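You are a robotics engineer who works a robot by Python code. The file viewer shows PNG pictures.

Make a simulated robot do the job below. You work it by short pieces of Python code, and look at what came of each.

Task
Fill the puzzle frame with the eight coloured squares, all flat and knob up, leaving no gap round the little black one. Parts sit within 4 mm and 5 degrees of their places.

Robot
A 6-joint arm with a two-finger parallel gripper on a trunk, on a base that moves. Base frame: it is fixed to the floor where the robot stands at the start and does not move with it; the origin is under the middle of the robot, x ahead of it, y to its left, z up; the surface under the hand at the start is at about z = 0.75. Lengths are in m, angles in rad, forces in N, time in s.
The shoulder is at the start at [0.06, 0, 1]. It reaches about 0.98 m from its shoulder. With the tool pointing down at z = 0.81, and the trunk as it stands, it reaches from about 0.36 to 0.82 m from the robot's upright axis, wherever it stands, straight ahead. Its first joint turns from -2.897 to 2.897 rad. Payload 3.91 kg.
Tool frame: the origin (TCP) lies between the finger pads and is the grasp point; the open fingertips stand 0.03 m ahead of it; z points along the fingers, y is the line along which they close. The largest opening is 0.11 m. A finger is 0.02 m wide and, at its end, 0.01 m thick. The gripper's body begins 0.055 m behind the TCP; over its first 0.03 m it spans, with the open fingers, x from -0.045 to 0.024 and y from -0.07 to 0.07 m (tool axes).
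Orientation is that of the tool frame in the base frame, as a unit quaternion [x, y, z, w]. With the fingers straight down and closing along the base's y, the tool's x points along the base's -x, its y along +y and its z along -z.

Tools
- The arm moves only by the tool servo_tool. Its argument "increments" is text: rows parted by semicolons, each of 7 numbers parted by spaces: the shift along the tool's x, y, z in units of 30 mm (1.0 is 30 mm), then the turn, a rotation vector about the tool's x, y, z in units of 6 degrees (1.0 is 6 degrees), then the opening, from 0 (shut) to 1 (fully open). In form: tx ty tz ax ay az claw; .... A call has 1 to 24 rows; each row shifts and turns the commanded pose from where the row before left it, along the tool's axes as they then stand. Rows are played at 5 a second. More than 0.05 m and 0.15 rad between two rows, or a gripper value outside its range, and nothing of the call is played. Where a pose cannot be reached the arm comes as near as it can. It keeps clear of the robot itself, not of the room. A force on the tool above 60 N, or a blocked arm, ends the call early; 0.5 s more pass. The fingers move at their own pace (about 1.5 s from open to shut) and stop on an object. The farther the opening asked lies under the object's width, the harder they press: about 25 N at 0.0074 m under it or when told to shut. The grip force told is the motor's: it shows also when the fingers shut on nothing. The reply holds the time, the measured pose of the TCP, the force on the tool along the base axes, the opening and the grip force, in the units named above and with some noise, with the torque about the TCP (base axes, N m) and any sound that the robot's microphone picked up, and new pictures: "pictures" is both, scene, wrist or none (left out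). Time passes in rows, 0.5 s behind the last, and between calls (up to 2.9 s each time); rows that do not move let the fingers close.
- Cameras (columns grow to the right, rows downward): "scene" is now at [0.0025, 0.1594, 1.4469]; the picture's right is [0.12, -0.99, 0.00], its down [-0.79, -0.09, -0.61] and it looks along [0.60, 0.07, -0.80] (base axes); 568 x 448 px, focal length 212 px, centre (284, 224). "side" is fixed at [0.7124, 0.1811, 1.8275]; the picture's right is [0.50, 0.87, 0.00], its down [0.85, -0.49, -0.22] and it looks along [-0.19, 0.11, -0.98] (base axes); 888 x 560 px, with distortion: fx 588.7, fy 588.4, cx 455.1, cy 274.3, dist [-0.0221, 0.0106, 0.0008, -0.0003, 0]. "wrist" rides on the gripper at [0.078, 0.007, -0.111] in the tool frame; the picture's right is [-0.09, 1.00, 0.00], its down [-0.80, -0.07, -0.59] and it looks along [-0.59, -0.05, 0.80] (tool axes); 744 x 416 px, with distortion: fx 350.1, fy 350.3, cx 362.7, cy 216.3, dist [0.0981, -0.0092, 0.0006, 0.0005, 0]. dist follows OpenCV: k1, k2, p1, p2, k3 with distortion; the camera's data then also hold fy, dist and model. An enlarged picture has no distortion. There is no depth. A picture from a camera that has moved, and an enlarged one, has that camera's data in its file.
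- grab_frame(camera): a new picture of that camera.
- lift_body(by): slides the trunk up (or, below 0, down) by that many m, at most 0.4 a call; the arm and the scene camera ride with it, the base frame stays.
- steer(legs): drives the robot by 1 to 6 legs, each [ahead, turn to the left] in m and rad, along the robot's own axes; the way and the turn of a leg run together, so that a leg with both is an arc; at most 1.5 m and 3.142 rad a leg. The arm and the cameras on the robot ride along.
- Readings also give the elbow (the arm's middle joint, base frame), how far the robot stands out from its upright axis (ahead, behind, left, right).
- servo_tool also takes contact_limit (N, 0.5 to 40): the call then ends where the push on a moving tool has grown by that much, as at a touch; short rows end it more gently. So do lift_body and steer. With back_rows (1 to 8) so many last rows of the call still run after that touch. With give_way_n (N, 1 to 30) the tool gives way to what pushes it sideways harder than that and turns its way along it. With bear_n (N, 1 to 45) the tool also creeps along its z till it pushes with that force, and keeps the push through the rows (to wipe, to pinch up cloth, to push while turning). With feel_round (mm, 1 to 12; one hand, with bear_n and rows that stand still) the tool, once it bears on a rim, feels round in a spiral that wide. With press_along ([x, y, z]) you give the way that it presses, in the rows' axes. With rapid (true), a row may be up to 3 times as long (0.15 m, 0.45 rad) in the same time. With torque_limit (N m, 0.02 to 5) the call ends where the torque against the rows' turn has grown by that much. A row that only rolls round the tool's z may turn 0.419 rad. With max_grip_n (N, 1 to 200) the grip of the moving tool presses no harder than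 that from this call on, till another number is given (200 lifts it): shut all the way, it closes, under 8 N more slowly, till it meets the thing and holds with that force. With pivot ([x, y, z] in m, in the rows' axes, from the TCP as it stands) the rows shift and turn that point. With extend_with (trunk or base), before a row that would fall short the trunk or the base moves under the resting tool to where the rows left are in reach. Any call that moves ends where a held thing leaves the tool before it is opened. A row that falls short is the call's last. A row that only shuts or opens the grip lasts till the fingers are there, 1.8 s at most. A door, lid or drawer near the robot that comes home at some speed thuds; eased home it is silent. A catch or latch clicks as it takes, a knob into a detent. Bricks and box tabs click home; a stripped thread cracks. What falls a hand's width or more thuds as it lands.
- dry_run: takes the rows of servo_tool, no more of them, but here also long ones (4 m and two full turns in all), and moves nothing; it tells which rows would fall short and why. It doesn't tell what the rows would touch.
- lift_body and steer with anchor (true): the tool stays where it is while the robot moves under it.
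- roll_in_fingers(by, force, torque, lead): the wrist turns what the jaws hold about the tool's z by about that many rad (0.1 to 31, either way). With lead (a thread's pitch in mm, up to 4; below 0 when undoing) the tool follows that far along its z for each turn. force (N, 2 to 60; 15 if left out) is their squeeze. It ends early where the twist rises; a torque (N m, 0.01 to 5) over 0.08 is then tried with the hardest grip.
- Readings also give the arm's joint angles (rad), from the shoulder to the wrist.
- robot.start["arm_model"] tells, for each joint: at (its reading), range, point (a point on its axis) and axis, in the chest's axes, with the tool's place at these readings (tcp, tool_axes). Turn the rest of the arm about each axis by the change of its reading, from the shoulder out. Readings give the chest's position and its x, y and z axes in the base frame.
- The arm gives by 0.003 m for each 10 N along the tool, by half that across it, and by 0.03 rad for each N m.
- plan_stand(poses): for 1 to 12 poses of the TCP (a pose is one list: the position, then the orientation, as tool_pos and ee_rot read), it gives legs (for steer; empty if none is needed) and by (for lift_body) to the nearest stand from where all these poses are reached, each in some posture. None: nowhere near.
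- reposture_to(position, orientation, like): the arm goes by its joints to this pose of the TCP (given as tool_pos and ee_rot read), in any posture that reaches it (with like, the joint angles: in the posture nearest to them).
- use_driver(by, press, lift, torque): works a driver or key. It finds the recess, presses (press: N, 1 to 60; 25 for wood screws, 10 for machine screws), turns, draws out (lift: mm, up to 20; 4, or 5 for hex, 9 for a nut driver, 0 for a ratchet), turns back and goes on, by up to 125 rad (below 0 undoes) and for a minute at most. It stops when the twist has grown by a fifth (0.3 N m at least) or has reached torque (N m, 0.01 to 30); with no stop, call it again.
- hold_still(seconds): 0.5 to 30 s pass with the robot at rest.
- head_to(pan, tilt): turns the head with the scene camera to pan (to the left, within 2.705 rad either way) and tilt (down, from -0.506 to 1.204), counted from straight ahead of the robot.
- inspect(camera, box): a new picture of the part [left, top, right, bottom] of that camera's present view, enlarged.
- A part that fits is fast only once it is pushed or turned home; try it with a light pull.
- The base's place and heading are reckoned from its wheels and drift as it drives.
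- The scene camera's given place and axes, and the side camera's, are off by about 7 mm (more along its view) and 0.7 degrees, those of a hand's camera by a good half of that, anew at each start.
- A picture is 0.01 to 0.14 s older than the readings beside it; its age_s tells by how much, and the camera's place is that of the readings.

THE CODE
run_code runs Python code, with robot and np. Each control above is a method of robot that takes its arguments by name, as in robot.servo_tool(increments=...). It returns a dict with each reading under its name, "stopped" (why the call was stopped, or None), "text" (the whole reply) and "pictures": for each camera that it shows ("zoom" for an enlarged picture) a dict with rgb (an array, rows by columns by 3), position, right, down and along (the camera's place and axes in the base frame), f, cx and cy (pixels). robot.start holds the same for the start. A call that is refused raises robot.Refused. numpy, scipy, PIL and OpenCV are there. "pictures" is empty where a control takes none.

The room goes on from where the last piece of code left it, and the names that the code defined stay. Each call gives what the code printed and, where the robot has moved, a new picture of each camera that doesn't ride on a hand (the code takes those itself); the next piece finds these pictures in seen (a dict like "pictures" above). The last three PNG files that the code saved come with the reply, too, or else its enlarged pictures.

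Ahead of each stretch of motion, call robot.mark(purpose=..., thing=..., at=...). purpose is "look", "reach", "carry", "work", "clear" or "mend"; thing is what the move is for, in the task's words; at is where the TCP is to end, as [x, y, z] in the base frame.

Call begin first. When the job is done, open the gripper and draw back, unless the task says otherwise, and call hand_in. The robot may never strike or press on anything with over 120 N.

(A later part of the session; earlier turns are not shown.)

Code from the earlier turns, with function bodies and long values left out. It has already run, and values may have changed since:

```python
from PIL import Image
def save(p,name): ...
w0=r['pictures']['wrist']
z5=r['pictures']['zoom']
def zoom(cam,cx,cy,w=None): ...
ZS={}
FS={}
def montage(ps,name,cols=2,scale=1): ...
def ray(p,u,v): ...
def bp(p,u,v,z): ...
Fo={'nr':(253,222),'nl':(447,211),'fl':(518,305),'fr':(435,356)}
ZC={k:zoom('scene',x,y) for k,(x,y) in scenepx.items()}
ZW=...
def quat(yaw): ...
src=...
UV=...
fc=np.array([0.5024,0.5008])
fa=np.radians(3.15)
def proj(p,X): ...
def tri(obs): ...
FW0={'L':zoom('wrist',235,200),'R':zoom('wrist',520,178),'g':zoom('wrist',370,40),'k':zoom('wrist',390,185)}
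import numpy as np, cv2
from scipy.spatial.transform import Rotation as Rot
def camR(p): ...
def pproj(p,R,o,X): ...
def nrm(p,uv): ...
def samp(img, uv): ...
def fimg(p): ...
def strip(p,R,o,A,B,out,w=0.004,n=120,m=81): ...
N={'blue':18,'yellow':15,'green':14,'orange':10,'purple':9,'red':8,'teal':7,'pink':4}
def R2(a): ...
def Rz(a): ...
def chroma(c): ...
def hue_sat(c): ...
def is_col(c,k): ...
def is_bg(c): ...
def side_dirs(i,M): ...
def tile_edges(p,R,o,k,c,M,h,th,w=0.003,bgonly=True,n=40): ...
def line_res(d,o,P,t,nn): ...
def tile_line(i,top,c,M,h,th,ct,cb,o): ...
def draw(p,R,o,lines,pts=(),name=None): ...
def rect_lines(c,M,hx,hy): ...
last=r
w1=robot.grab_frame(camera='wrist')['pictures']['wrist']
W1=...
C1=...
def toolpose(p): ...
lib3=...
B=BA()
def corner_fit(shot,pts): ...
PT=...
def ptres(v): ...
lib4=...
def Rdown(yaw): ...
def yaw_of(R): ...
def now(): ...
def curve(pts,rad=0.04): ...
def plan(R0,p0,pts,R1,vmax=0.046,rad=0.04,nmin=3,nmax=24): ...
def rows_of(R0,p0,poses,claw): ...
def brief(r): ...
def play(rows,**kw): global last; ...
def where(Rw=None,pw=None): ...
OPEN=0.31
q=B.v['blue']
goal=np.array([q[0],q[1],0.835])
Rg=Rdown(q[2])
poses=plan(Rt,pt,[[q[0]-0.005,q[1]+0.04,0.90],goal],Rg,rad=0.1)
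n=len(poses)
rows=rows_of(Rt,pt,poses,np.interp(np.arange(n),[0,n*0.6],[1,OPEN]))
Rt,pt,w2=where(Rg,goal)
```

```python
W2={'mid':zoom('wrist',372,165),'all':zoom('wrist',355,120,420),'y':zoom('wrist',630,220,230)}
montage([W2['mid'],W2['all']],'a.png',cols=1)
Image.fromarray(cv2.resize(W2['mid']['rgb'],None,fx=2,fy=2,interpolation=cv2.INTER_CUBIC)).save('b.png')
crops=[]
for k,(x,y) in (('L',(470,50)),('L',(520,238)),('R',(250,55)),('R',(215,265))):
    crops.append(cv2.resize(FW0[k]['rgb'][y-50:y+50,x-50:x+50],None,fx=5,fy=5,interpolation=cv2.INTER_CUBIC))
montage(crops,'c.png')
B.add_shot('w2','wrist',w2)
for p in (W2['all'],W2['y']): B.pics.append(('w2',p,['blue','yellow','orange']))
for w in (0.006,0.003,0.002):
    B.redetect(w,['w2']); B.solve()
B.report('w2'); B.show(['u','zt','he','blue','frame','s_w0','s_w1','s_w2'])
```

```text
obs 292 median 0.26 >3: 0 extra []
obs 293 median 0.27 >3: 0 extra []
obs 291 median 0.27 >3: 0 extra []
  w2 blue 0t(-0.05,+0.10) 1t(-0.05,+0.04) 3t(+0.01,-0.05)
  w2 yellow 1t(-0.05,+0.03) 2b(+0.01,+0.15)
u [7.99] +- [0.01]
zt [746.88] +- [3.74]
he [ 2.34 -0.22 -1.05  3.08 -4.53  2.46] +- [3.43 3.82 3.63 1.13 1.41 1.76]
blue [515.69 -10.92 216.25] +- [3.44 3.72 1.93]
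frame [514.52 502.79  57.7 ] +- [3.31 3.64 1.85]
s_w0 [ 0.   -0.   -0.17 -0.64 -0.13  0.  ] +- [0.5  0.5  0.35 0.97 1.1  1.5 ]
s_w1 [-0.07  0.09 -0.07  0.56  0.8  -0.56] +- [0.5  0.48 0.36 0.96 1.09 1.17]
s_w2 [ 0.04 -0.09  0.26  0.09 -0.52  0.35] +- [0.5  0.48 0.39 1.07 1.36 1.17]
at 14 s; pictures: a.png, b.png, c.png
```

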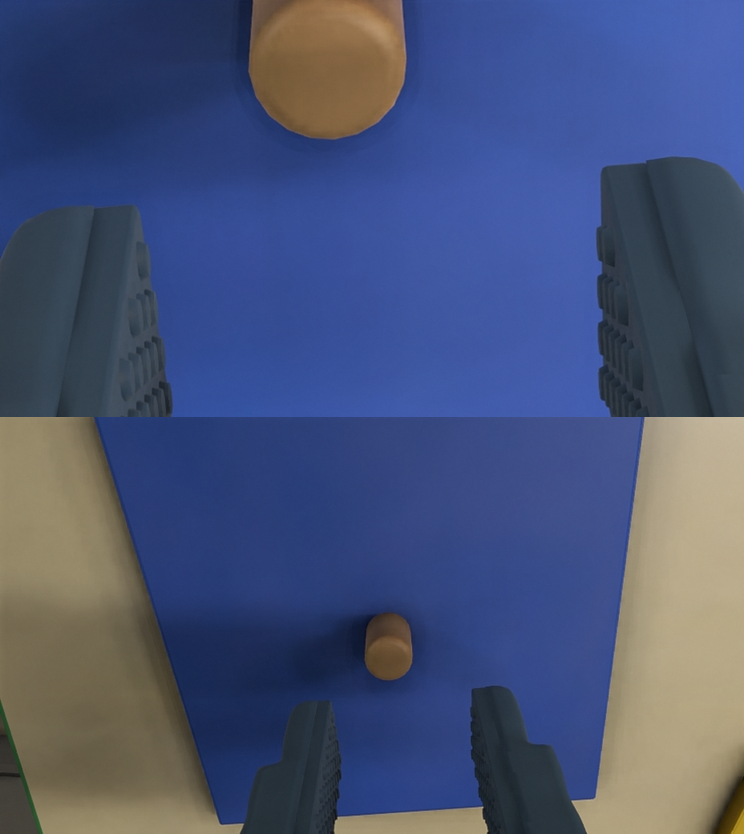

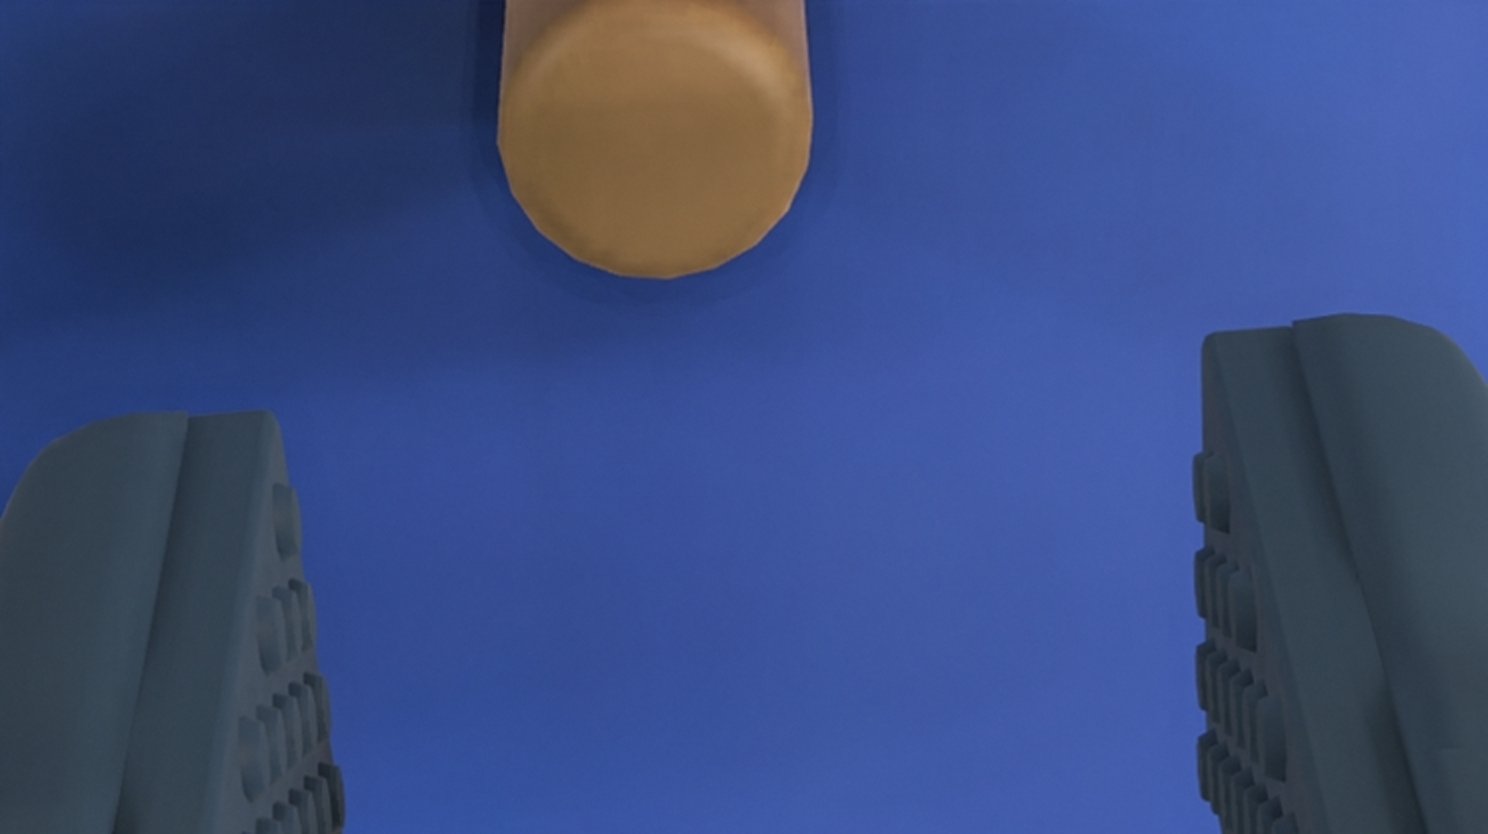

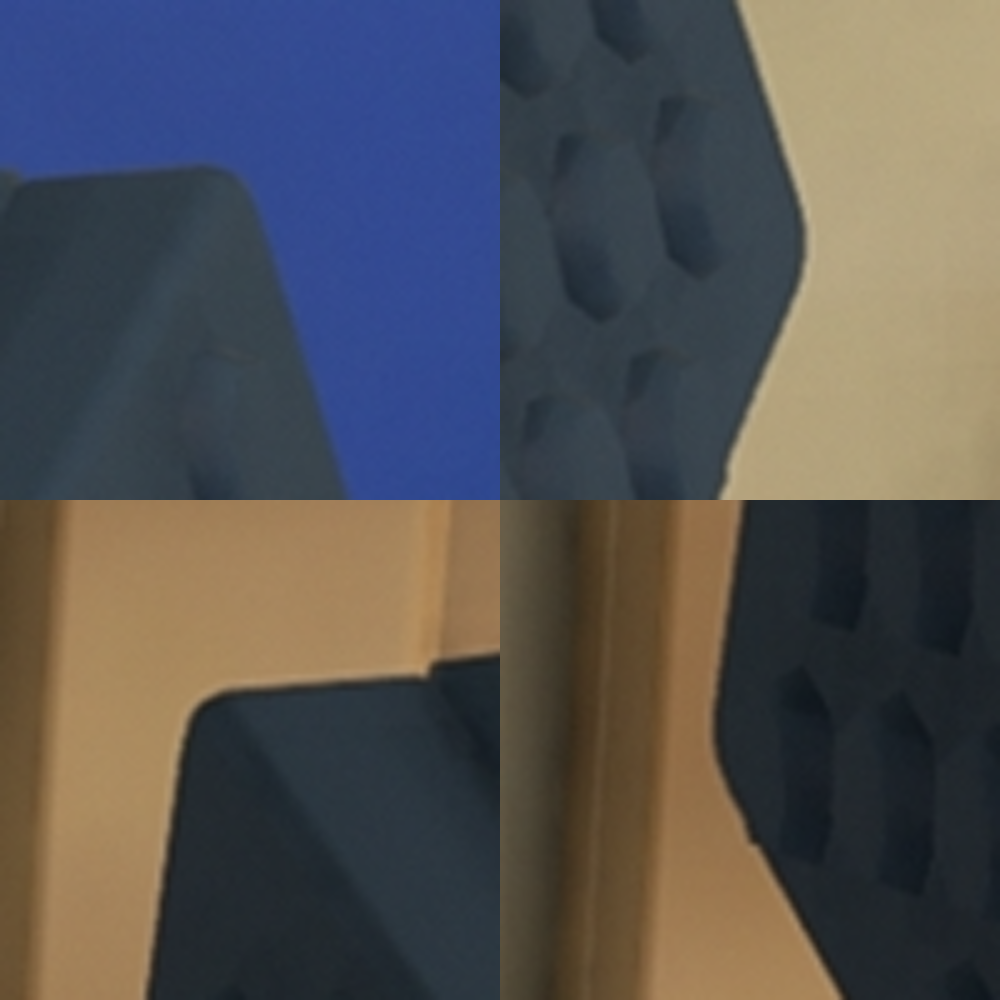

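```python
FP=[(FW0['L'],0.1099,1,-1,(467.6,32.6)),(FW0['L'],0.1099,-1,-1,(532.4,236.6)),(FW0['R'],0.1099,1,1,(238.6,43.6)),(FW0['R'],0.1099,-1,1,(207.4,265)),(W2['mid'],0.0341,1,-1,(137,204.5)),(W2['mid'],0.0341,1,1,(601.5,166.5))]
B.add('pad',[0.009,0.0005,0.03],[0.001,0.001,0.0005])
def padres(v):
    R,o=B.handeye(v); a,e,z=v['pad']
    return np.concatenate([(pproj(p,R,o,np.array([sx*a,sy*(g/2+e),z]))[0]-uv)/1.5 for p,g,sx,sy,uv in FP])
B.extra=[padres]; B.solve(iters=10)
B.show(['u','zt','th','fz','he','pad','blue','frame','s_w0','s_w1','s_w2'])
# knob
R,o=B.cam('w2'); c,M,h,th=B.tile('blue')
for H in (0.016,0.018,0.02,0.022):
    a=np.linspace(0,2*np.pi,60); uv=pproj(W2['mid'],R,o,c+np.c_[0.007*np.cos(a),0.007*np.sin(a),H+0*a]); print(H,uv.min(0).round(),uv.max(0).round())
print('seen: x 249..406, bottom 139')
```

```text
obs 291 median 0.27 >3: 0 extra [ 0.1  0.  -0.3  0.3 -0.   0.1 -0.  -0.2  0.3 -0.1 -0.  -0.1]
u [8.] +- [0.01]
zt [749.96] +- [1.15]
th [8.02] +- [0.85]
fz [ 5.38 13.85] +- [0.89 0.87]
he [ 6.96 -3.68 -4.59  3.04 -3.98  1.42] +- [0.28 0.19 0.63 1.12 1.05 0.81]
pad [ 9.64  0.82 30.07] +- [0.06 0.12 0.5 ]
blue [512.06 -15.1  217.41] +- [0.57 0.48 1.25]
frame [510.29 499.22  58.86] +- [0.55 0.45 1.13]
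s_w0 [ 0.   -0.   -0.08 -0.5  -0.18  0.  ] +- [0.5  0.5  0.35 0.93 1.1  1.5 ]
s_w1 [-0.06 -0.02 -0.    0.69  0.79 -0.59] +- [0.46 0.47 0.35 0.91 1.08 1.01]
s_w2 [ 0.04  0.02  0.09  0.17 -0.48  0.29] +- [0.46 0.47 0.37 1.05 1.35 1.08]
0.016 [249. -20.] [406. 127.]
0.018 [248. -12.] [407. 137.]
0.02 [248.  -3.] [408. 147.]
0.022 [247.   7.] [408. 157.]
seen: x 249..406, bottom 139
at 14 s; pictures: none, as the robot has not moved
```

```python
ZG=0.7912
Rt,pt,p=now(); q=B.v['blue']; goal=np.array([q[0],q[1],ZG]); Rg=Rdown(q[2])
poses=plan(Rt,pt,[[q[0],q[1],0.812],goal],Rg,vmax=0.016,rad=0.015)
rows=rows_of(Rt,pt,poses,OPEN)+['0 0 0 0 0 0 0']
print(len(rows))
robot.mark(purpose='reach',thing='blue square',at=[float(x) for x in goal])
play(rows); Rt,pt,w3=where(Rg,goal); save(w3,'a.png')
W3={'mid':zoom('wrist',372,175),'all':zoom('wrist',355,140,520)}
montage([W3['mid'],W3['all']],'b.png',cols=1)
```

```text
6
{'stopped': None, 'clock': 16.1, 'tool_pos': [0.5124, -0.0136, 0.7896], 'ft_force': [1.1, 0.2, 0.5], 'torque': [-0.04, 0.01, -0.02], 'finger_gap': 0.0131, 'gripper_force': 25.6} ["joints allow a turn about the tool's z of: [3.84, -1.92]"]
at [511.36 -13.57 792.38] yaw 12.6 tilt [4.6 2.2] ('err', array([-0.7 ,  1.53,  1.18]), array([ 2.2, -4.6,  2.5]))
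at 16 s; pictures: scene, side, a.png, b.png
```

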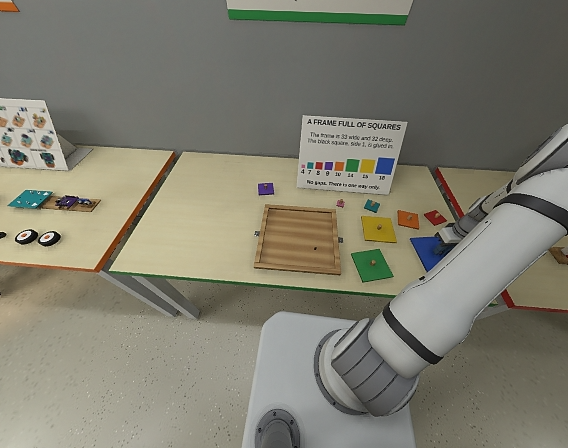

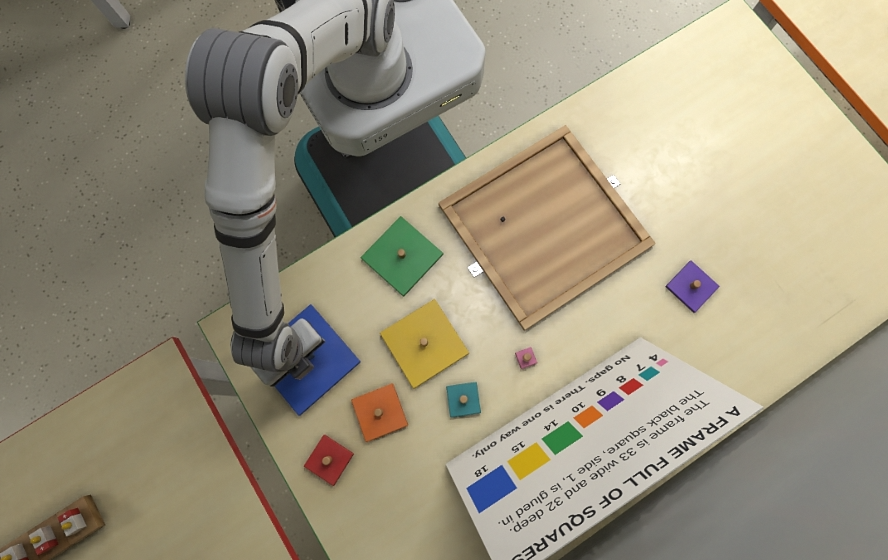

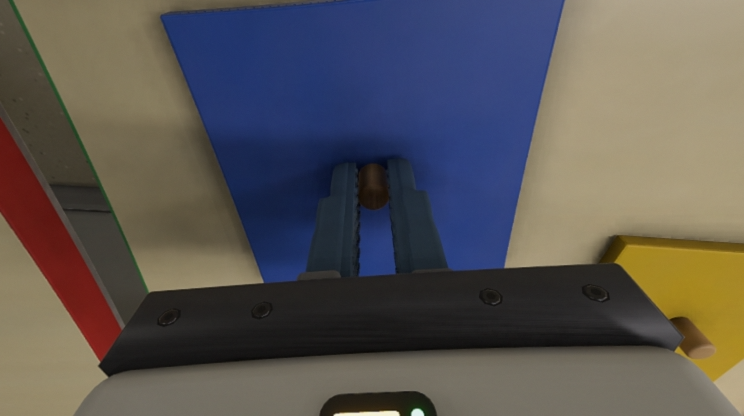

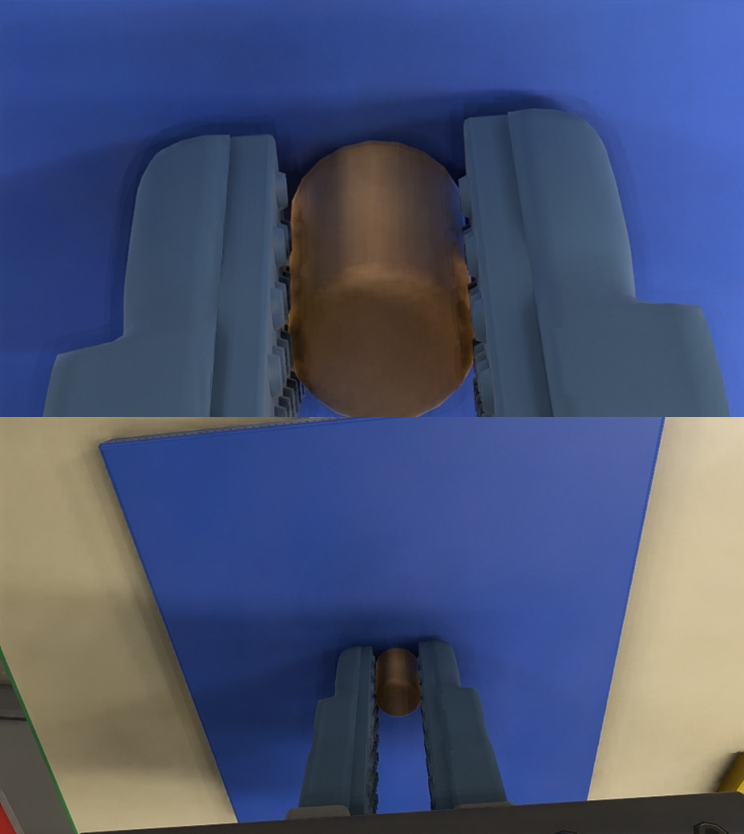

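```python
W3['y']=zoom('wrist',660,270,170)
B.add_shot('w3','wrist',w3,sig=[0.003]*3+[0.01]*3)
B.add('blue@2',B.v['blue'],[0.002,0.002,0.02])
B.pics.append(('w3',W3['all'],['blue@2'])); B.pics.append(('w3',W3['y'],['yellow']))
for w in (0.005,0.002):
    B.redetect(w,['w3']); B.solve(free=['s_w3','blue@2'])
B.report('w3'); B.show(['s_w3','blue@2','blue'])
Rt,pt=B.tool('w3'); print((pt*1e3).round(2),np.degrees(yaw_of(Rt)),(Rt[:2,2]*1e3).round(1))
Rr=Rot.from_quat(last['ee_rot']).as_matrix(); print('reading',last['tool_pos'],np.degrees(yaw_of(Rr)),(Rr[:2,2]*1e3).round(1), last['joint angles'])
print(goal)
for i in range(3):
    print(robot.grab_frame(camera='wrist')['pictures']['wrist']['position'])
print(robot.dry_run(increments='0 0 0 0 0 0 0'))
```

```text
obs 3 median 0.04 >3: 0 extra [ 0.1  0.  -0.3  0.3 -0.   0.1 -0.  -0.2  0.3 -0.1 -0.  -0.1]
obs 4 median 0.07 >3: 0 extra [ 0.1  0.  -0.3  0.3 -0.   0.1 -0.  -0.2  0.3 -0.1 -0.  -0.1]
  w3 blue@2 1t(-0.00,+0.01) 2b(-0.02,-0.02) 3t(+0.01,+0.00)
  w3 yellow 2b(-0.03,+0.06)
s_w3 [ 0.72 -1.19 -1.69  0.63 -2.17 -1.16] +- [0.99 1.71 0.2  8.01 3.58 6.62]
blue@2 [512.57 -14.54 216.92] +- [1.06 1.67 6.78]
blue [512.06 -15.1  217.41] +- 
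[512.08 -14.76 790.69] 12.534108488318044 [6.8 2.8]
reading [0.5124, -0.0136, 0.7896] 12.62995487732017 [3.8 2.4] [0.744, 0.731, 0.0, 1.778, 0.009, 0.63, -0.949]
[ 0.51205842 -0.01510216  0.7912    ]
[ 0.4332 -0.024   0.903 ]
[ 0.4332 -0.024   0.903 ]
[ 0.4332 -0.024   0.903 ]
{'stopped': None, 'text': 'every row is in reach', 'every row is in reach': '', 'pictures': {}}
at 16 s; pictures: scene, side, 074_zoom.png
```

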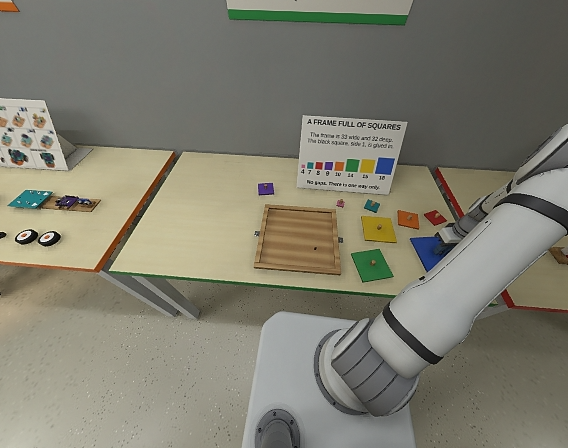

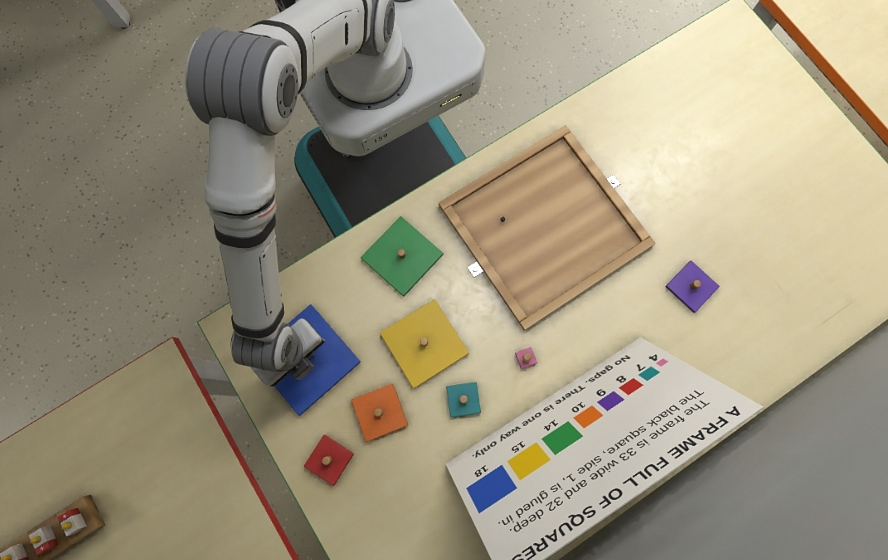

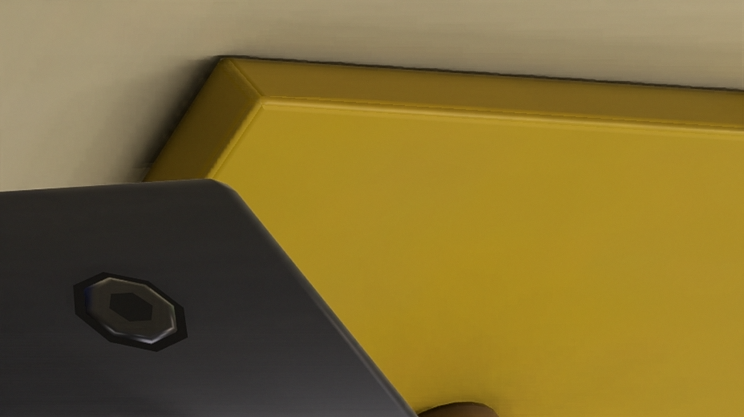

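```python
def T(R,p):
    A=np.eye(4); A[:3,:3]=R; A[:3,3]=p; return A
G1=T(Rdown(0.2196),[0.51846,-0.00971,0.835]); G2=T(Rg,goal)
cmd0=T(Rdown(0.0225),[0.4180,0.5524,1.0967])
cmd1=cmd0@np.linalg.inv(T(*toolpose(w1)))@G1; cmd2=cmd1@np.linalg.inv(T(*toolpose(w2)))@G2
for k in ('s_w0','s_w1','s_w2','s_w3'): B.prior[k]=(np.zeros(6),np.array([0.001]*3+[0.002]*3))
B.solve()
def fmt(R,p): return '%s yaw %.2f tilt %s'%((np.array(p)*1e3).round(2),np.degrees(yaw_of(R)),(R[:2,2]*1e3).round(1))
for nm,c in (('w1',cmd0),('w2',cmd1),('w3',cmd2)):
    print(nm,'cmd',fmt(c[:3,:3],c[:3,3]),'| vis',fmt(*B.tool(nm)),'| read',fmt(B.shots[nm]['Rt'],B.shots[nm]['pt']))
B.show(['u','zt','he','pad','blue','blue@2','frame'])
Rt,pt=B.tool('w3'); c,M,h,th=B.tile('blue@2')
qh=np.r_[Rt.T@(c-pt),Rot.from_matrix((Rt@np.diag([-1.,1,-1])).T@M).as_rotvec()]; print((qh*1e3).round(2))
```

```text
obs 295 median 0.26 >3: 0 extra [ 0.1  0.  -0.3  0.3  0.   0.  -0.  -0.2  0.3 -0.  -0.  -0.1]
w1 cmd [ 418.   552.4 1096.7] yaw 1.29 tilt [0. 0.] | vis [ 417.49  551.47 1096.18] yaw 1.25 tilt [-4.8 -0.6] | read [ 417.73  551.81 1095.92] yaw 1.29 tilt [-3.6 -1.3]
w2 cmd [519.69  -8.77 835.4 ] yaw 12.58 tilt [3.6 1.3] | vis [518.21 -10.   834.75] yaw 12.57 tilt [-3.  -0.3] | read [518.58 -10.34 834.13] yaw 12.55 tilt [-3.4 -0.5]
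w3 cmd [513.48 -13.46 792.42] yaw 12.49 tilt [7.1 1.8] | vis [511.86 -13.9  791.38] yaw 12.58 tilt [5.2 2.5] | read [511.36 -13.57 792.38] yaw 12.60 tilt [4.6 2.2]
u [7.99] +- [0.02]
zt [750.75] +- [1.28]
he [ 7.02 -3.67 -4.55  2.64 -4.03  1.47] +- [0.29 0.24 0.63 1.3  1.34 0.87]
pad [ 9.64  0.82 30.07] +- [0.06 0.12 0.5 ]
blue [511.55 -14.79 217.27] +- [0.75 0.87 1.62]
blue@2 [512.2  -13.71 217.85] +- [0.77 0.91 2.66]
frame [509.87 498.94  58.7 ] +- [0.8  0.83 1.55]
[-0.19  0.07 32.6  -1.28  5.62 -1.72]
at 16 s; pictures: none, as the robot has not moved
```

```python
B.add('blue@hand',qh,[0.001,0.0005,0.001,0.01,0.01,0.02])
def target(k,bias=(0,0)):
    u,v=UV[k]; q=B.v['frame']; U=B.v['u'][0]
    return q[:2]+R2(q[2])@(np.array([(v-16)*U,(u-16.5)*U])+np.array(bias)),q[2]
def tool_for(k,xy,yaw,zbot):
    qh=B.v[k+'@hand']; Rt=Rz(yaw)@Rot.from_rotvec(qh[3:]).as_matrix().T@np.diag([-1.,1,-1])
    return Rt,np.r_[xy,zbot+B.v['th'][0]]-Rt@qh[:3]
def zfloor(): return B.v['zt'][0]+B.v['fz'][0]
def zwall(): return B.v['zt'][0]+B.v['fz'][1]
Rt,pt=B.tool('w3')
xy,ya=target('blue',(-0.001,-0.001)); Rg,goal=tool_for('blue',xy,ya,zwall()+0.005)
poses=plan(Rt,pt,[[pt[0],pt[1],0.85],[goal[0],goal[1],0.85],goal],Rg,rad=0.035)
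rows=rows_of(Rt,pt,poses,0); print(len(rows),fmt(Rg,goal),robot.dry_run(increments='; '.join(rows))['text'])
print(np.array([p for R,p in poses]).round(3))
robot.mark(purpose='carry',thing='blue square',at=[float(goal[0]),float(goal[1]),0.797])
play(rows); Rt,pt,w4=where(Rg,goal); save(w4,'a.png')
```

```text
18 [560.89 560.87 810.21] yaw 3.46 tilt [5.5 1.6] every row is in reach
[[ 0.512 -0.014  0.8  ]
 [ 0.512 -0.013  0.822]
 [ 0.514  0.009  0.846]
 [ 0.518  0.052  0.85 ]
 [ 0.521  0.097  0.85 ]
 [ 0.525  0.141  0.85 ]
 [ 0.529  0.185  0.85 ]
 [ 0.533  0.23   0.85 ]
 [ 0.536  0.274  0.85 ]
 [ 0.54   0.318  0.85 ]
 [ 0.544  0.363  0.85 ]
 [ 0.548  0.407  0.85 ]
 [ 0.552  0.451  0.85 ]
 [ 0.555  0.496  0.85 ]
 [ 0.559  0.536  0.849]
 [ 0.561  0.559  0.834]
 [ 0.561  0.561  0.817]
 [ 0.561  0.561  0.81 ]]
{'stopped': 'stopped in row 8: the held thing left the tool; the commanded pose is now the measured one', 'clock': 18.1, 'tool_pos': [0.5272, 0.1528, 0.8487], 'ft_force': [0.3, 0.9, -0.4], 'torque': [-0.04, 0.02, 0.0], 'finger_gap': 0.0002, 'gripper_force': 17.9} ["joints allow a turn about the tool's z of: [3.491, -2.269]", 'stopped in row 8: the held thing left the tool; the commanded pose is now the measured one']
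at [526.45 153.31 850.1 ] yaw 9.81 tilt [ 2.6 -1.6] ('err', array([ -34.45, -407.56,   39.88]), array([ -3.6,   2.9, 110.7]))
at 18 s; pictures: scene, side, a.png
```

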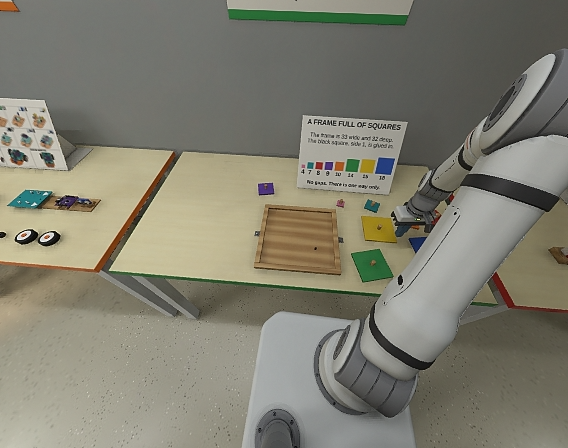

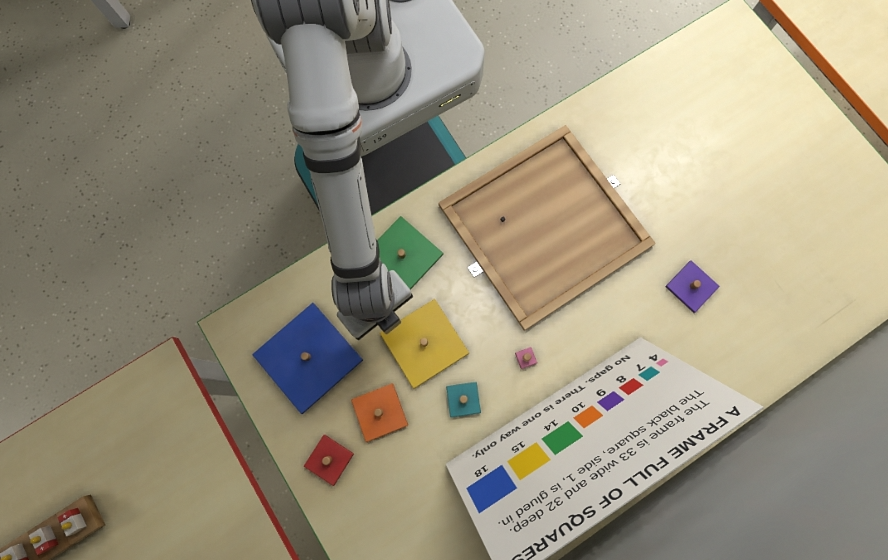

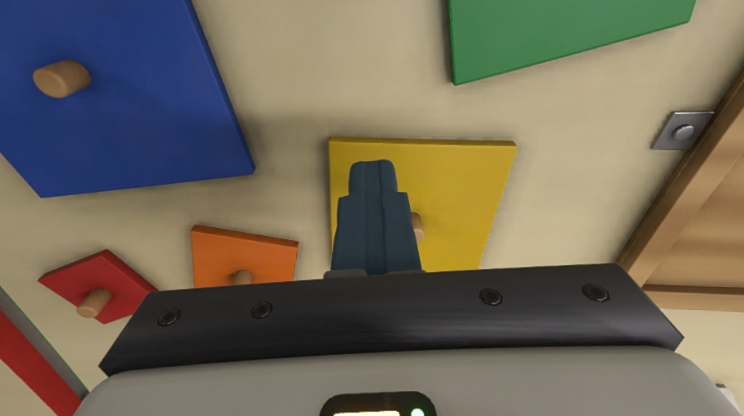

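```python
zb_=zoom('side',307,358,200)
B.add('blue@3',B.v['blue']+[0,0.005,0])
B.pics.append(('side',zb_,['blue@3'])); n=len(B.pics)-1
def redo_pic(n,w):
    B.obs=[ob for ob in B.obs if ob['pic']!=n]; s_,p_,k_=B.pics[n]; B.detect(s_,p_,k_,w,n)
for w in (0.008,0.004,0.002):
    redo_pic(n,w); B.solve(free=['blue@3'],verbose=False)
B.show(['blue','blue@2','blue@3'])
W4={'b':zoom('wrist',130,100,340),'g':zoom('wrist',580,90,330),'y':zoom('wrist',380,200,400),'r':zoom('wrist',150,270,240),'f':zoom('wrist',372,180)}
B.add_shot('w4','wrist',w4,sig=[0.001]*3+[0.002]*3)
for k in 'bgyr': B.pics.append(('w4',W4[k],['blue@3','green','yellow','orange','red','frame']))
for w in (0.004,0.002):
    B.redetect(w,['w4']); B.solve(free=['s_w4','blue@3'],verbose=False)
B.solve(); B.report('w4'); B.show(['zt','he','s_w4','blue','blue@3','frame'])
print(fmt(*B.tool('w4')))
montage([B.overlay(n),W4['b'],W4['f'],zoom('wrist',62,78)],'a.png')
```

```text
blue [511.55 -14.79 217.27] +- 
blue@2 [512.2  -13.71 217.85] +- 
blue@3 [511.01  -9.07 220.5 ] +- [0.13 0.12 1.38]
obs 319 median 0.25 >3: 1 extra [ 0.1  0.  -0.3  0.3  0.   0.1 -0.  -0.2  0.3 -0.1 -0.  -0.1]
  w4 blue@3 0t(-0.00,+0.01) 1b(+0.11,+0.02) 3t(+0.08,+0.10) 0t(-0.03,+0.01) 1b(+0.11,+0.03)
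  w4 yellow 3t(+0.07,+0.10) 1t(+0.04,+0.05) 2b(+0.09,+0.08) 1t(-0.05,+0.04) 2b(+0.05,+0.03) 3t(-0.08,+0.52)
  w4 green 0t(+0.06,+0.06)
  w4 orange 1b(-0.06,+0.09) 2b(+0.19,+0.22) 3t(-0.02,-0.06) 2b(+0.41,+0.41) 3t(-0.01,-0.02)
  w4 red 0t(+0.06,+0.07) 1b(+0.52,+0.55) 2b(-0.01,-0.07) 3t(+0.03,+0.07)
zt [751.12] +- [1.23]
he [ 7.07 -3.71 -4.52  2.33 -3.78  1.49] +- [0.28 0.22 0.63 1.15 1.21 0.86]
s_w4 [-0.15 -1.27 -0.62  0.6  -0.69 -0.22] +- [0.53 0.61 0.49 1.18 1.37 1.16]
blue [511.61 -13.93 217.57] +- [0.65 0.71 1.52]
blue@3 [511.08  -8.23 220.64] +- [0.66 0.72 1.77]
frame [509.78 499.42  59.  ] +- [0.73 0.75 1.42]
[526.29 152.04 849.48] yaw 9.79 tilt [ 3.3 -1. ]
at 18 s; pictures: a.png
```

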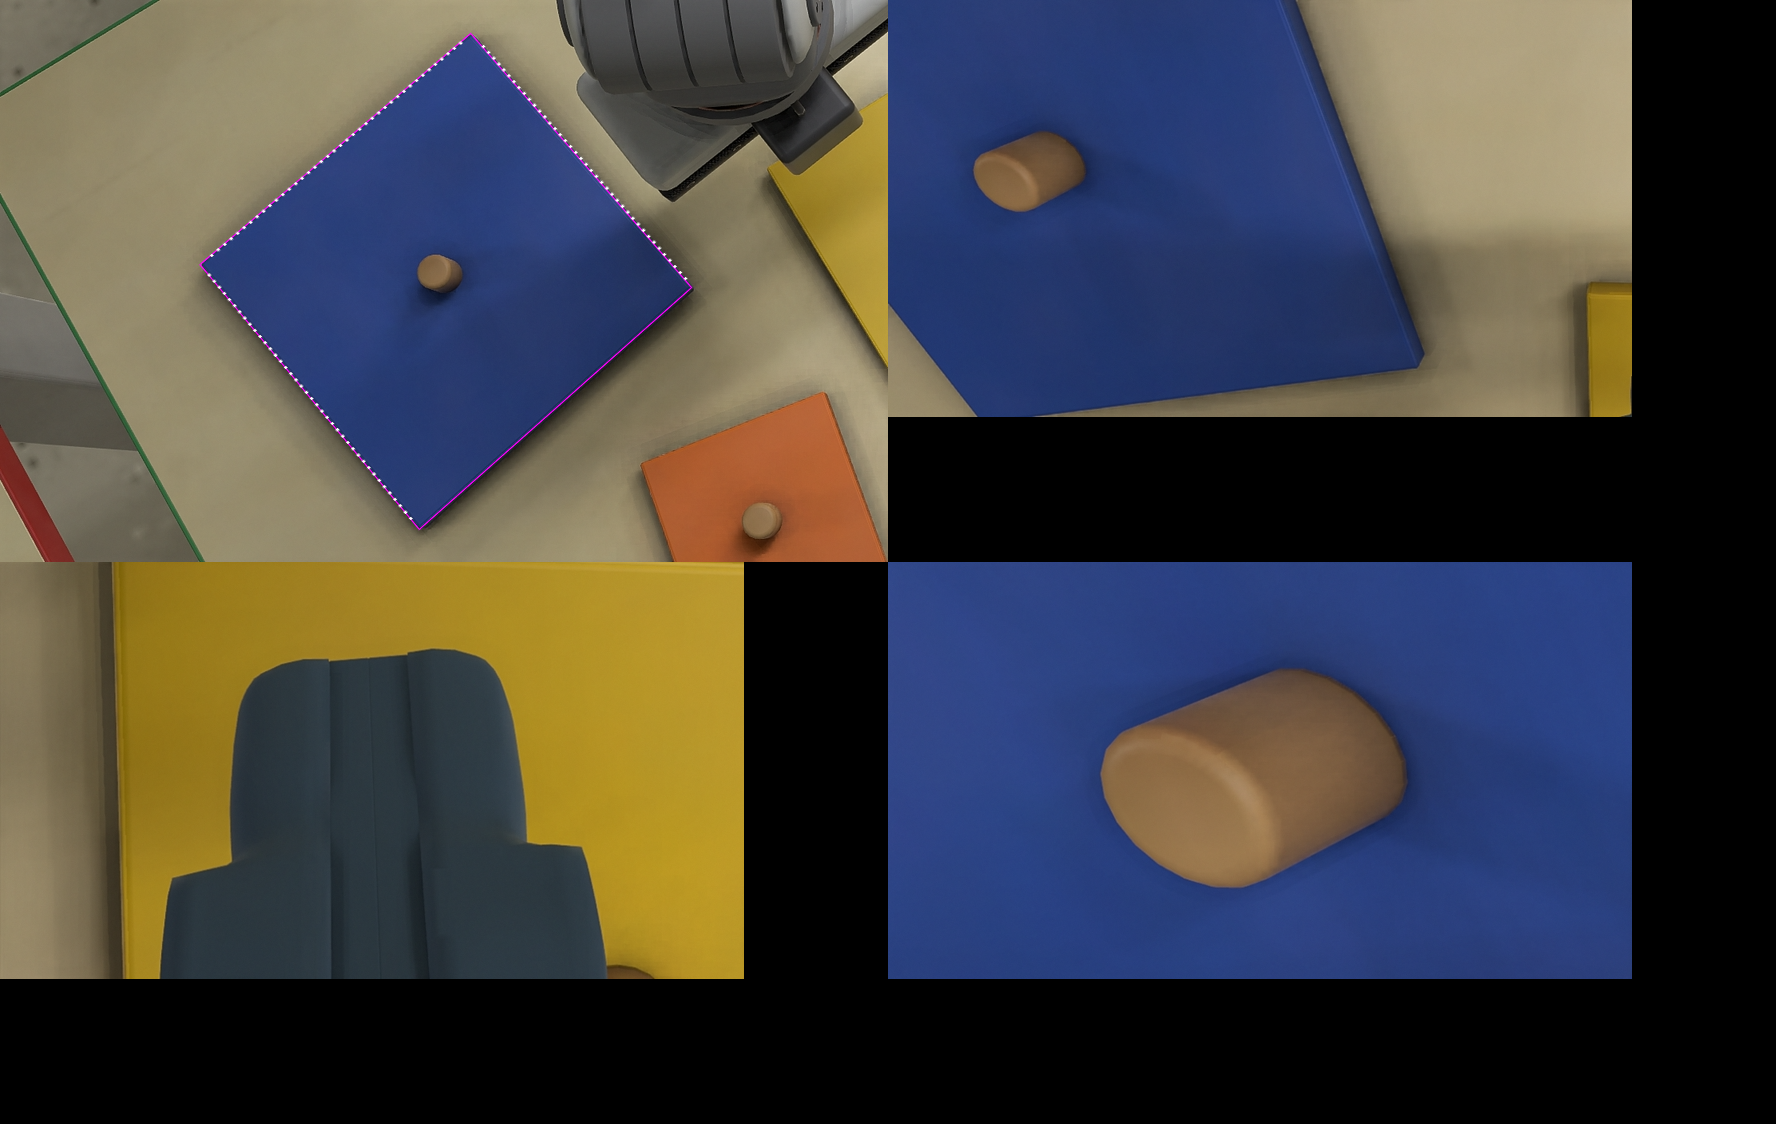

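```python
CMD=list(B.tool('w4'))
def go(poses,claw,extra=(),**kw):
    global CMD
    rows=rows_of(CMD[0],CMD[1],poses,claw)+list(extra)
    r=play(rows,**kw)
    if r['stopped'] is None: CMD=[poses[-1][0],np.array(poses[-1][1])]
    else:
        Rt,pt,_=now(); Rr=Rot.from_quat(r['ee_rot']).as_matrix()
        CMD=[Rot.from_matrix([Rt,Rr]).mean().as_matrix(),(pt+np.array(r['tool_pos']))/2]
    return r
q=B.v['blue@3']; goal=np.array([q[0],q[1],B.v['zt'][0]+0.008+0.0311]); Rg=Rdown(q[2])
poses=plan(*CMD,[[q[0],q[1],0.848],[q[0],q[1],0.815]],Rg,rad=0.03,vmax=0.04)
poses=poses[:-1]+[(Rg,np.array([q[0],q[1],z])) for z in (0.812,0.802,0.795,0.7915,goal[2])]
print(np.array([p for R,p in poses]).round(3))
robot.mark(purpose='mend',thing='blue square',at=[float(x) for x in goal])
go(poses,OPEN,['0 0 0 0 0 0 0']); Rt,pt,w5=where(Rg,goal)
W5={'mid':zoom('wrist',372,175),'all':zoom('wrist',355,140,520)}
montage([W5['mid'],W5['all']],'b.png',cols=1)
def inhand(shot,p,k,pics,w=(0.004,0.002)):
    B.add_shot(shot,'wrist',p,sig=[0.001]*3+[0.002]*3)
B.add_shot('w5','wrist',w5,sig=[0.001]*3+[0.002]*3)
B.add('blue@hand',[0,0,0.031,0,0,0],[0.002,0.001,0.003,0.01,0.01,0.03])
B.pics.append(('w5',W5['all'],['blue@hand']))
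for w in (0.004,0.002):
    B.redetect(w,['w5']); B.solve(free=['blue@hand'],verbose=False)
B.show(['blue@hand']); B.report('w5')
```

```text
[[ 0.526  0.145  0.849]
 [ 0.524  0.129  0.849]
 [ 0.522  0.104  0.849]
 [ 0.519  0.071  0.849]
 [ 0.515  0.038  0.848]
 [ 0.513  0.008  0.847]
 [ 0.511 -0.007  0.833]
 [ 0.511 -0.008  0.82 ]
 [ 0.511 -0.008  0.812]
 [ 0.511 -0.008  0.802]
 [ 0.511 -0.008  0.795]
 [ 0.511 -0.008  0.792]
 [ 0.511 -0.008  0.79 ]]
{'stopped': None, 'clock': 21.7, 'tool_pos': [0.5121, -0.0096, 0.7902], 'ft_force': [0.0, -0.1, 0.1], 'torque': [0.1, 0.0, 0.02], 'finger_gap': 0.0129, 'gripper_force': 25.1} ["joints allow a turn about the tool's z of: [3.84, -2.094]"]
at [510.81 -10.65 790.8 ] yaw 12.45 tilt [-3.3 -4.7] ('err', array([-0.27, -2.42,  0.58]), array([-4.8,  3.3, -3.4]))
blue@hand [ 0.46  0.17 30.9   0.6  -1.71  3.51] +- [0.37 0.34 0.2  9.43 3.26 1.67]
  w5 blue@hand 1t(+0.01,-0.00) 2b(+0.06,-0.03) 3t(-0.00,+0.00)
at 22 s; pictures: scene, side, b.png
```

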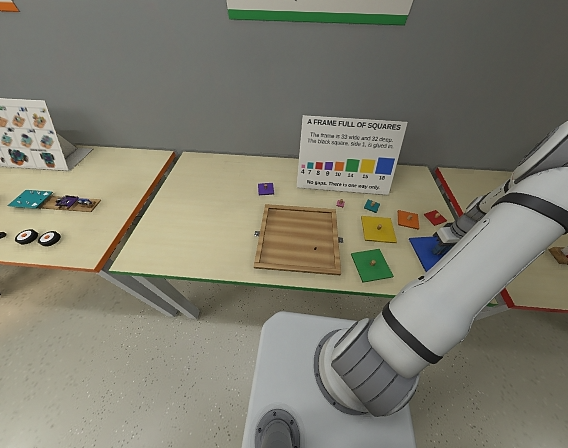

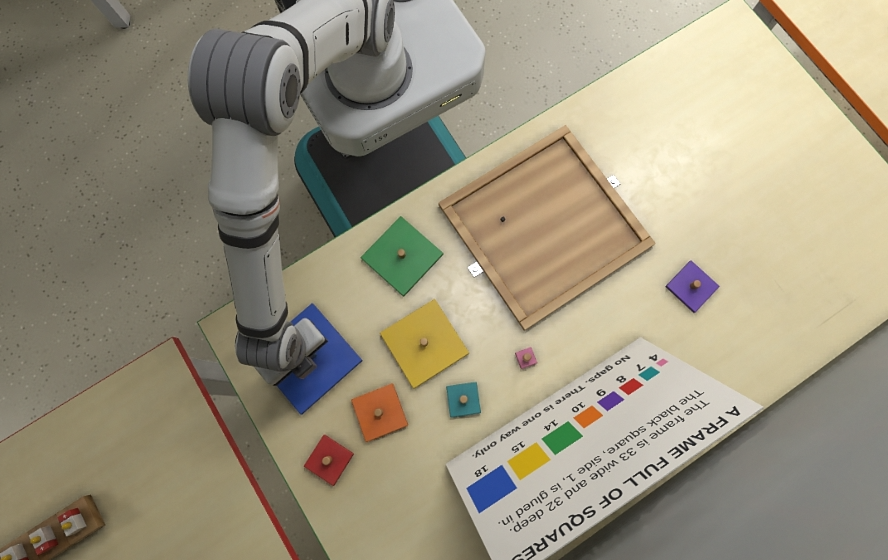

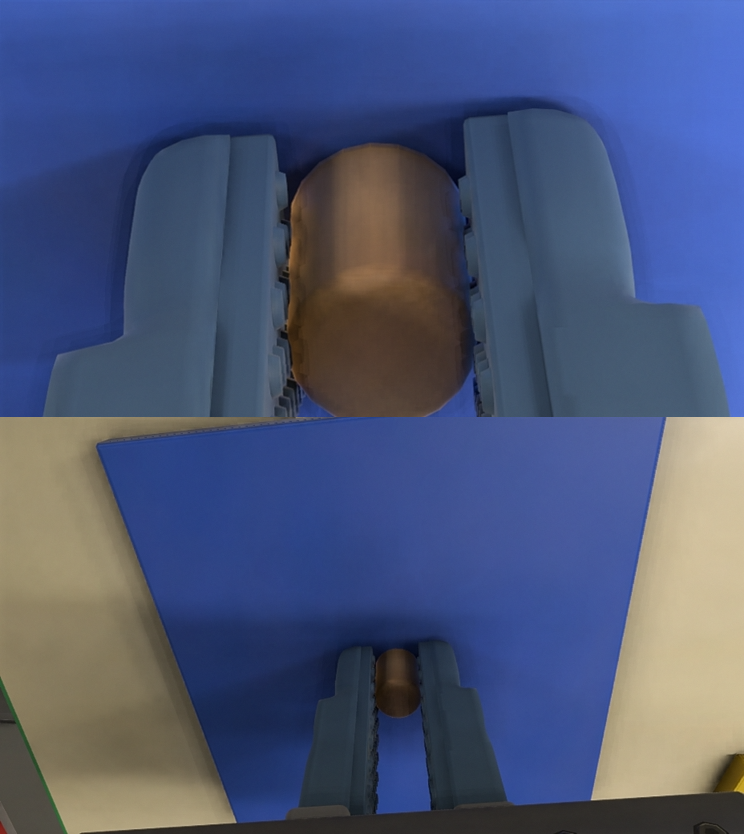

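```python
p0=CMD[1].copy()
poses=[(CMD[0],p0+[0,0,z]) for z in (0.001,0.003,0.006,0.008,0.008,0.008,0.008)]
robot.mark(purpose='mend',thing='blue square',at=[float(x) for x in poses[-1][1]])
go(poses,0); Rt,pt,w6=where(*CMD)
W6={'mid':zoom('wrist',372,175),'all':zoom('wrist',355,140,520)}
montage([W6['mid'],W6['all']],'b.png',cols=1)
def measure_hand(shot,p,k,pics):
    key=k+'@hand'
    B.obs=[ob for ob in B.obs if ob['key']!=key]
    for n,(s_,p_,ks) in enumerate(B.pics):
        if key in ks: ks.remove(key)
    B.add_shot(shot,'wrist',p,sig=[0.001]*3+[0.002]*3)
    for z in pics: B.pics.append((shot,z,[key]))
    for w in (0.004,0.002):
        B.redetect(w,[shot]); B.solve(free=[key],verbose=False)
    B.show([key]); B.report(shot)
measure_hand('w6',w6,'blue',[W6['all']])
```

```text
{'stopped': None, 'clock': 23.2, 'tool_pos': [0.5117, -0.0092, 0.7976], 'ft_force': [-0.6, 1.0, -1.0], 'torque': [-0.01, 0.0, 0.0], 'finger_gap': 0.0129, 'gripper_force': 25.2} ['mean force: [-0.24, 0.28, -1.39]', "joints allow a turn about the tool's z of: [3.84, -2.094]"]
at [512.21 -10.24 798.02] yaw 12.46 tilt [-3.2 -3. ] ('err', array([ 1.13, -2.01, -0.2 ]), array([-3. ,  3.2, -3.2]))
blue@hand [ 0.44  0.17 30.92  0.6  -0.99  3.76] +- [0.37 0.34 0.2  9.43 3.26 1.67]
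  w6 blue@hand 1t(+0.01,-0.00) 2b(+0.05,-0.02) 3t(-0.00,+0.00)
at 23 s; pictures: scene, side, b.png
```

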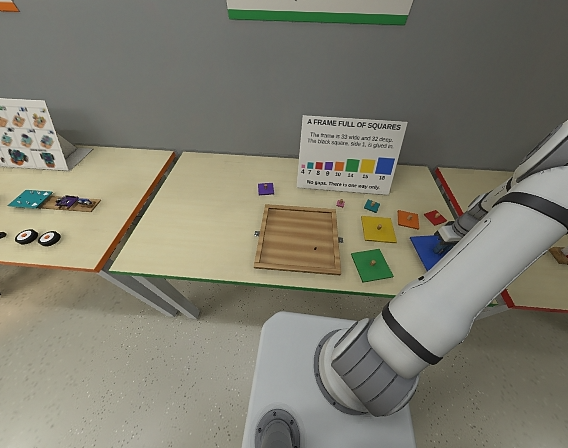

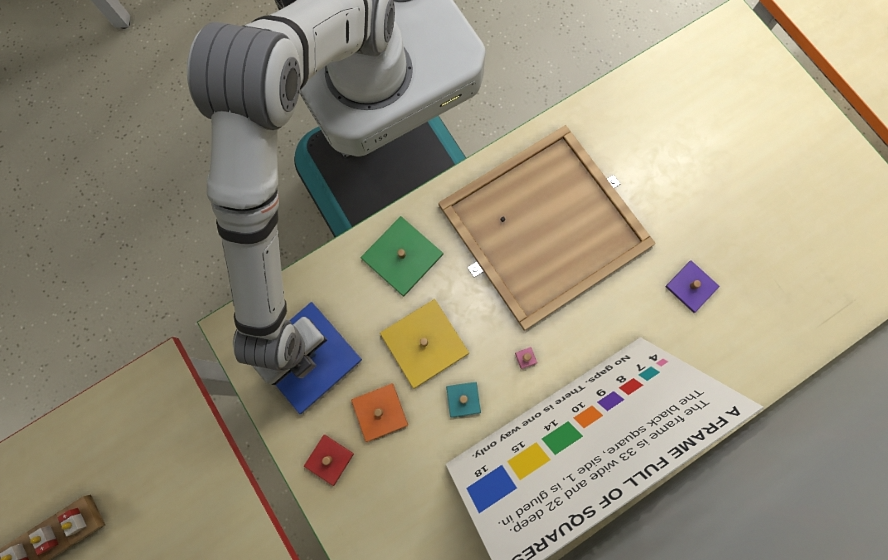

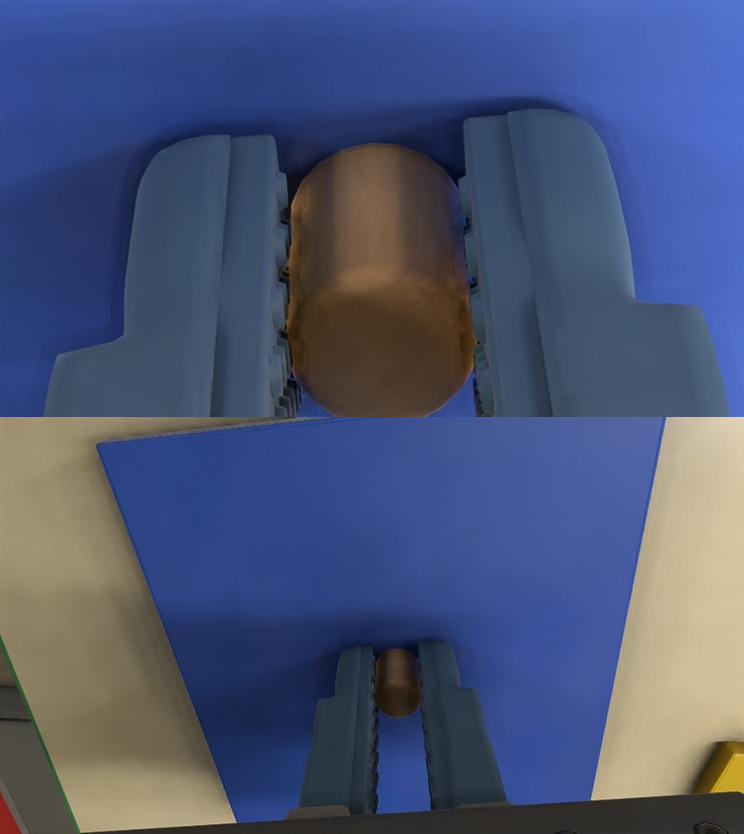

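```python
xy,ya=target('blue',(-0.001,-0.001)); Rg,goal=tool_for('blue',xy,ya,zwall()+0.005)
pt=CMD[1]
poses=plan(*CMD,[[pt[0],pt[1],0.835],[goal[0],goal[1],0.835],goal],Rg,rad=0.025,vmax=0.03)
print(len(poses),fmt(Rg,goal)); print(np.array([p for R,p in poses]).round(3)[[0,1,2,3,4,5,-5,-4,-3,-2,-1]])
robot.mark(purpose='carry',thing='blue square',at=[float(goal[0]),float(goal[1]),0.795])
go(poses,0); Rt,pt,w7=where(Rg,goal); save(w7,'a.png')
```

```text
24 [561.6  561.35 809.01] yaw 3.16 tilt [-1.  -0.7]
[[ 0.511 -0.008  0.804]
 [ 0.511 -0.007  0.819]
 [ 0.513  0.009  0.833]
 [ 0.515  0.039  0.835]
 [ 0.518  0.069  0.835]
 [ 0.521  0.099  0.835]
 [ 0.558  0.517  0.835]
 [ 0.56   0.543  0.835]
 [ 0.561  0.56   0.825]
 [ 0.562  0.561  0.814]
 [ 0.562  0.561  0.809]]
{'stopped': None, 'clock': 28.4, 'tool_pos': [0.5634, 0.5609, 0.8093], 'ft_force': [1.2, 0.0, -0.1], 'torque': [0.04, 0.01, 0.02], 'finger_gap': 0.0129, 'gripper_force': 25.2} ["joints allow a turn about the tool's z of: [2.618, -3.316]"]
at [562.65 560.76 810.41] yaw 3.2 tilt [ 5.3 -0. ] ('err', array([ 1.05, -0.59,  1.4 ]), array([ 0.6, -6.2,  0.5]))
at 28 s; pictures: scene, side, a.png
```

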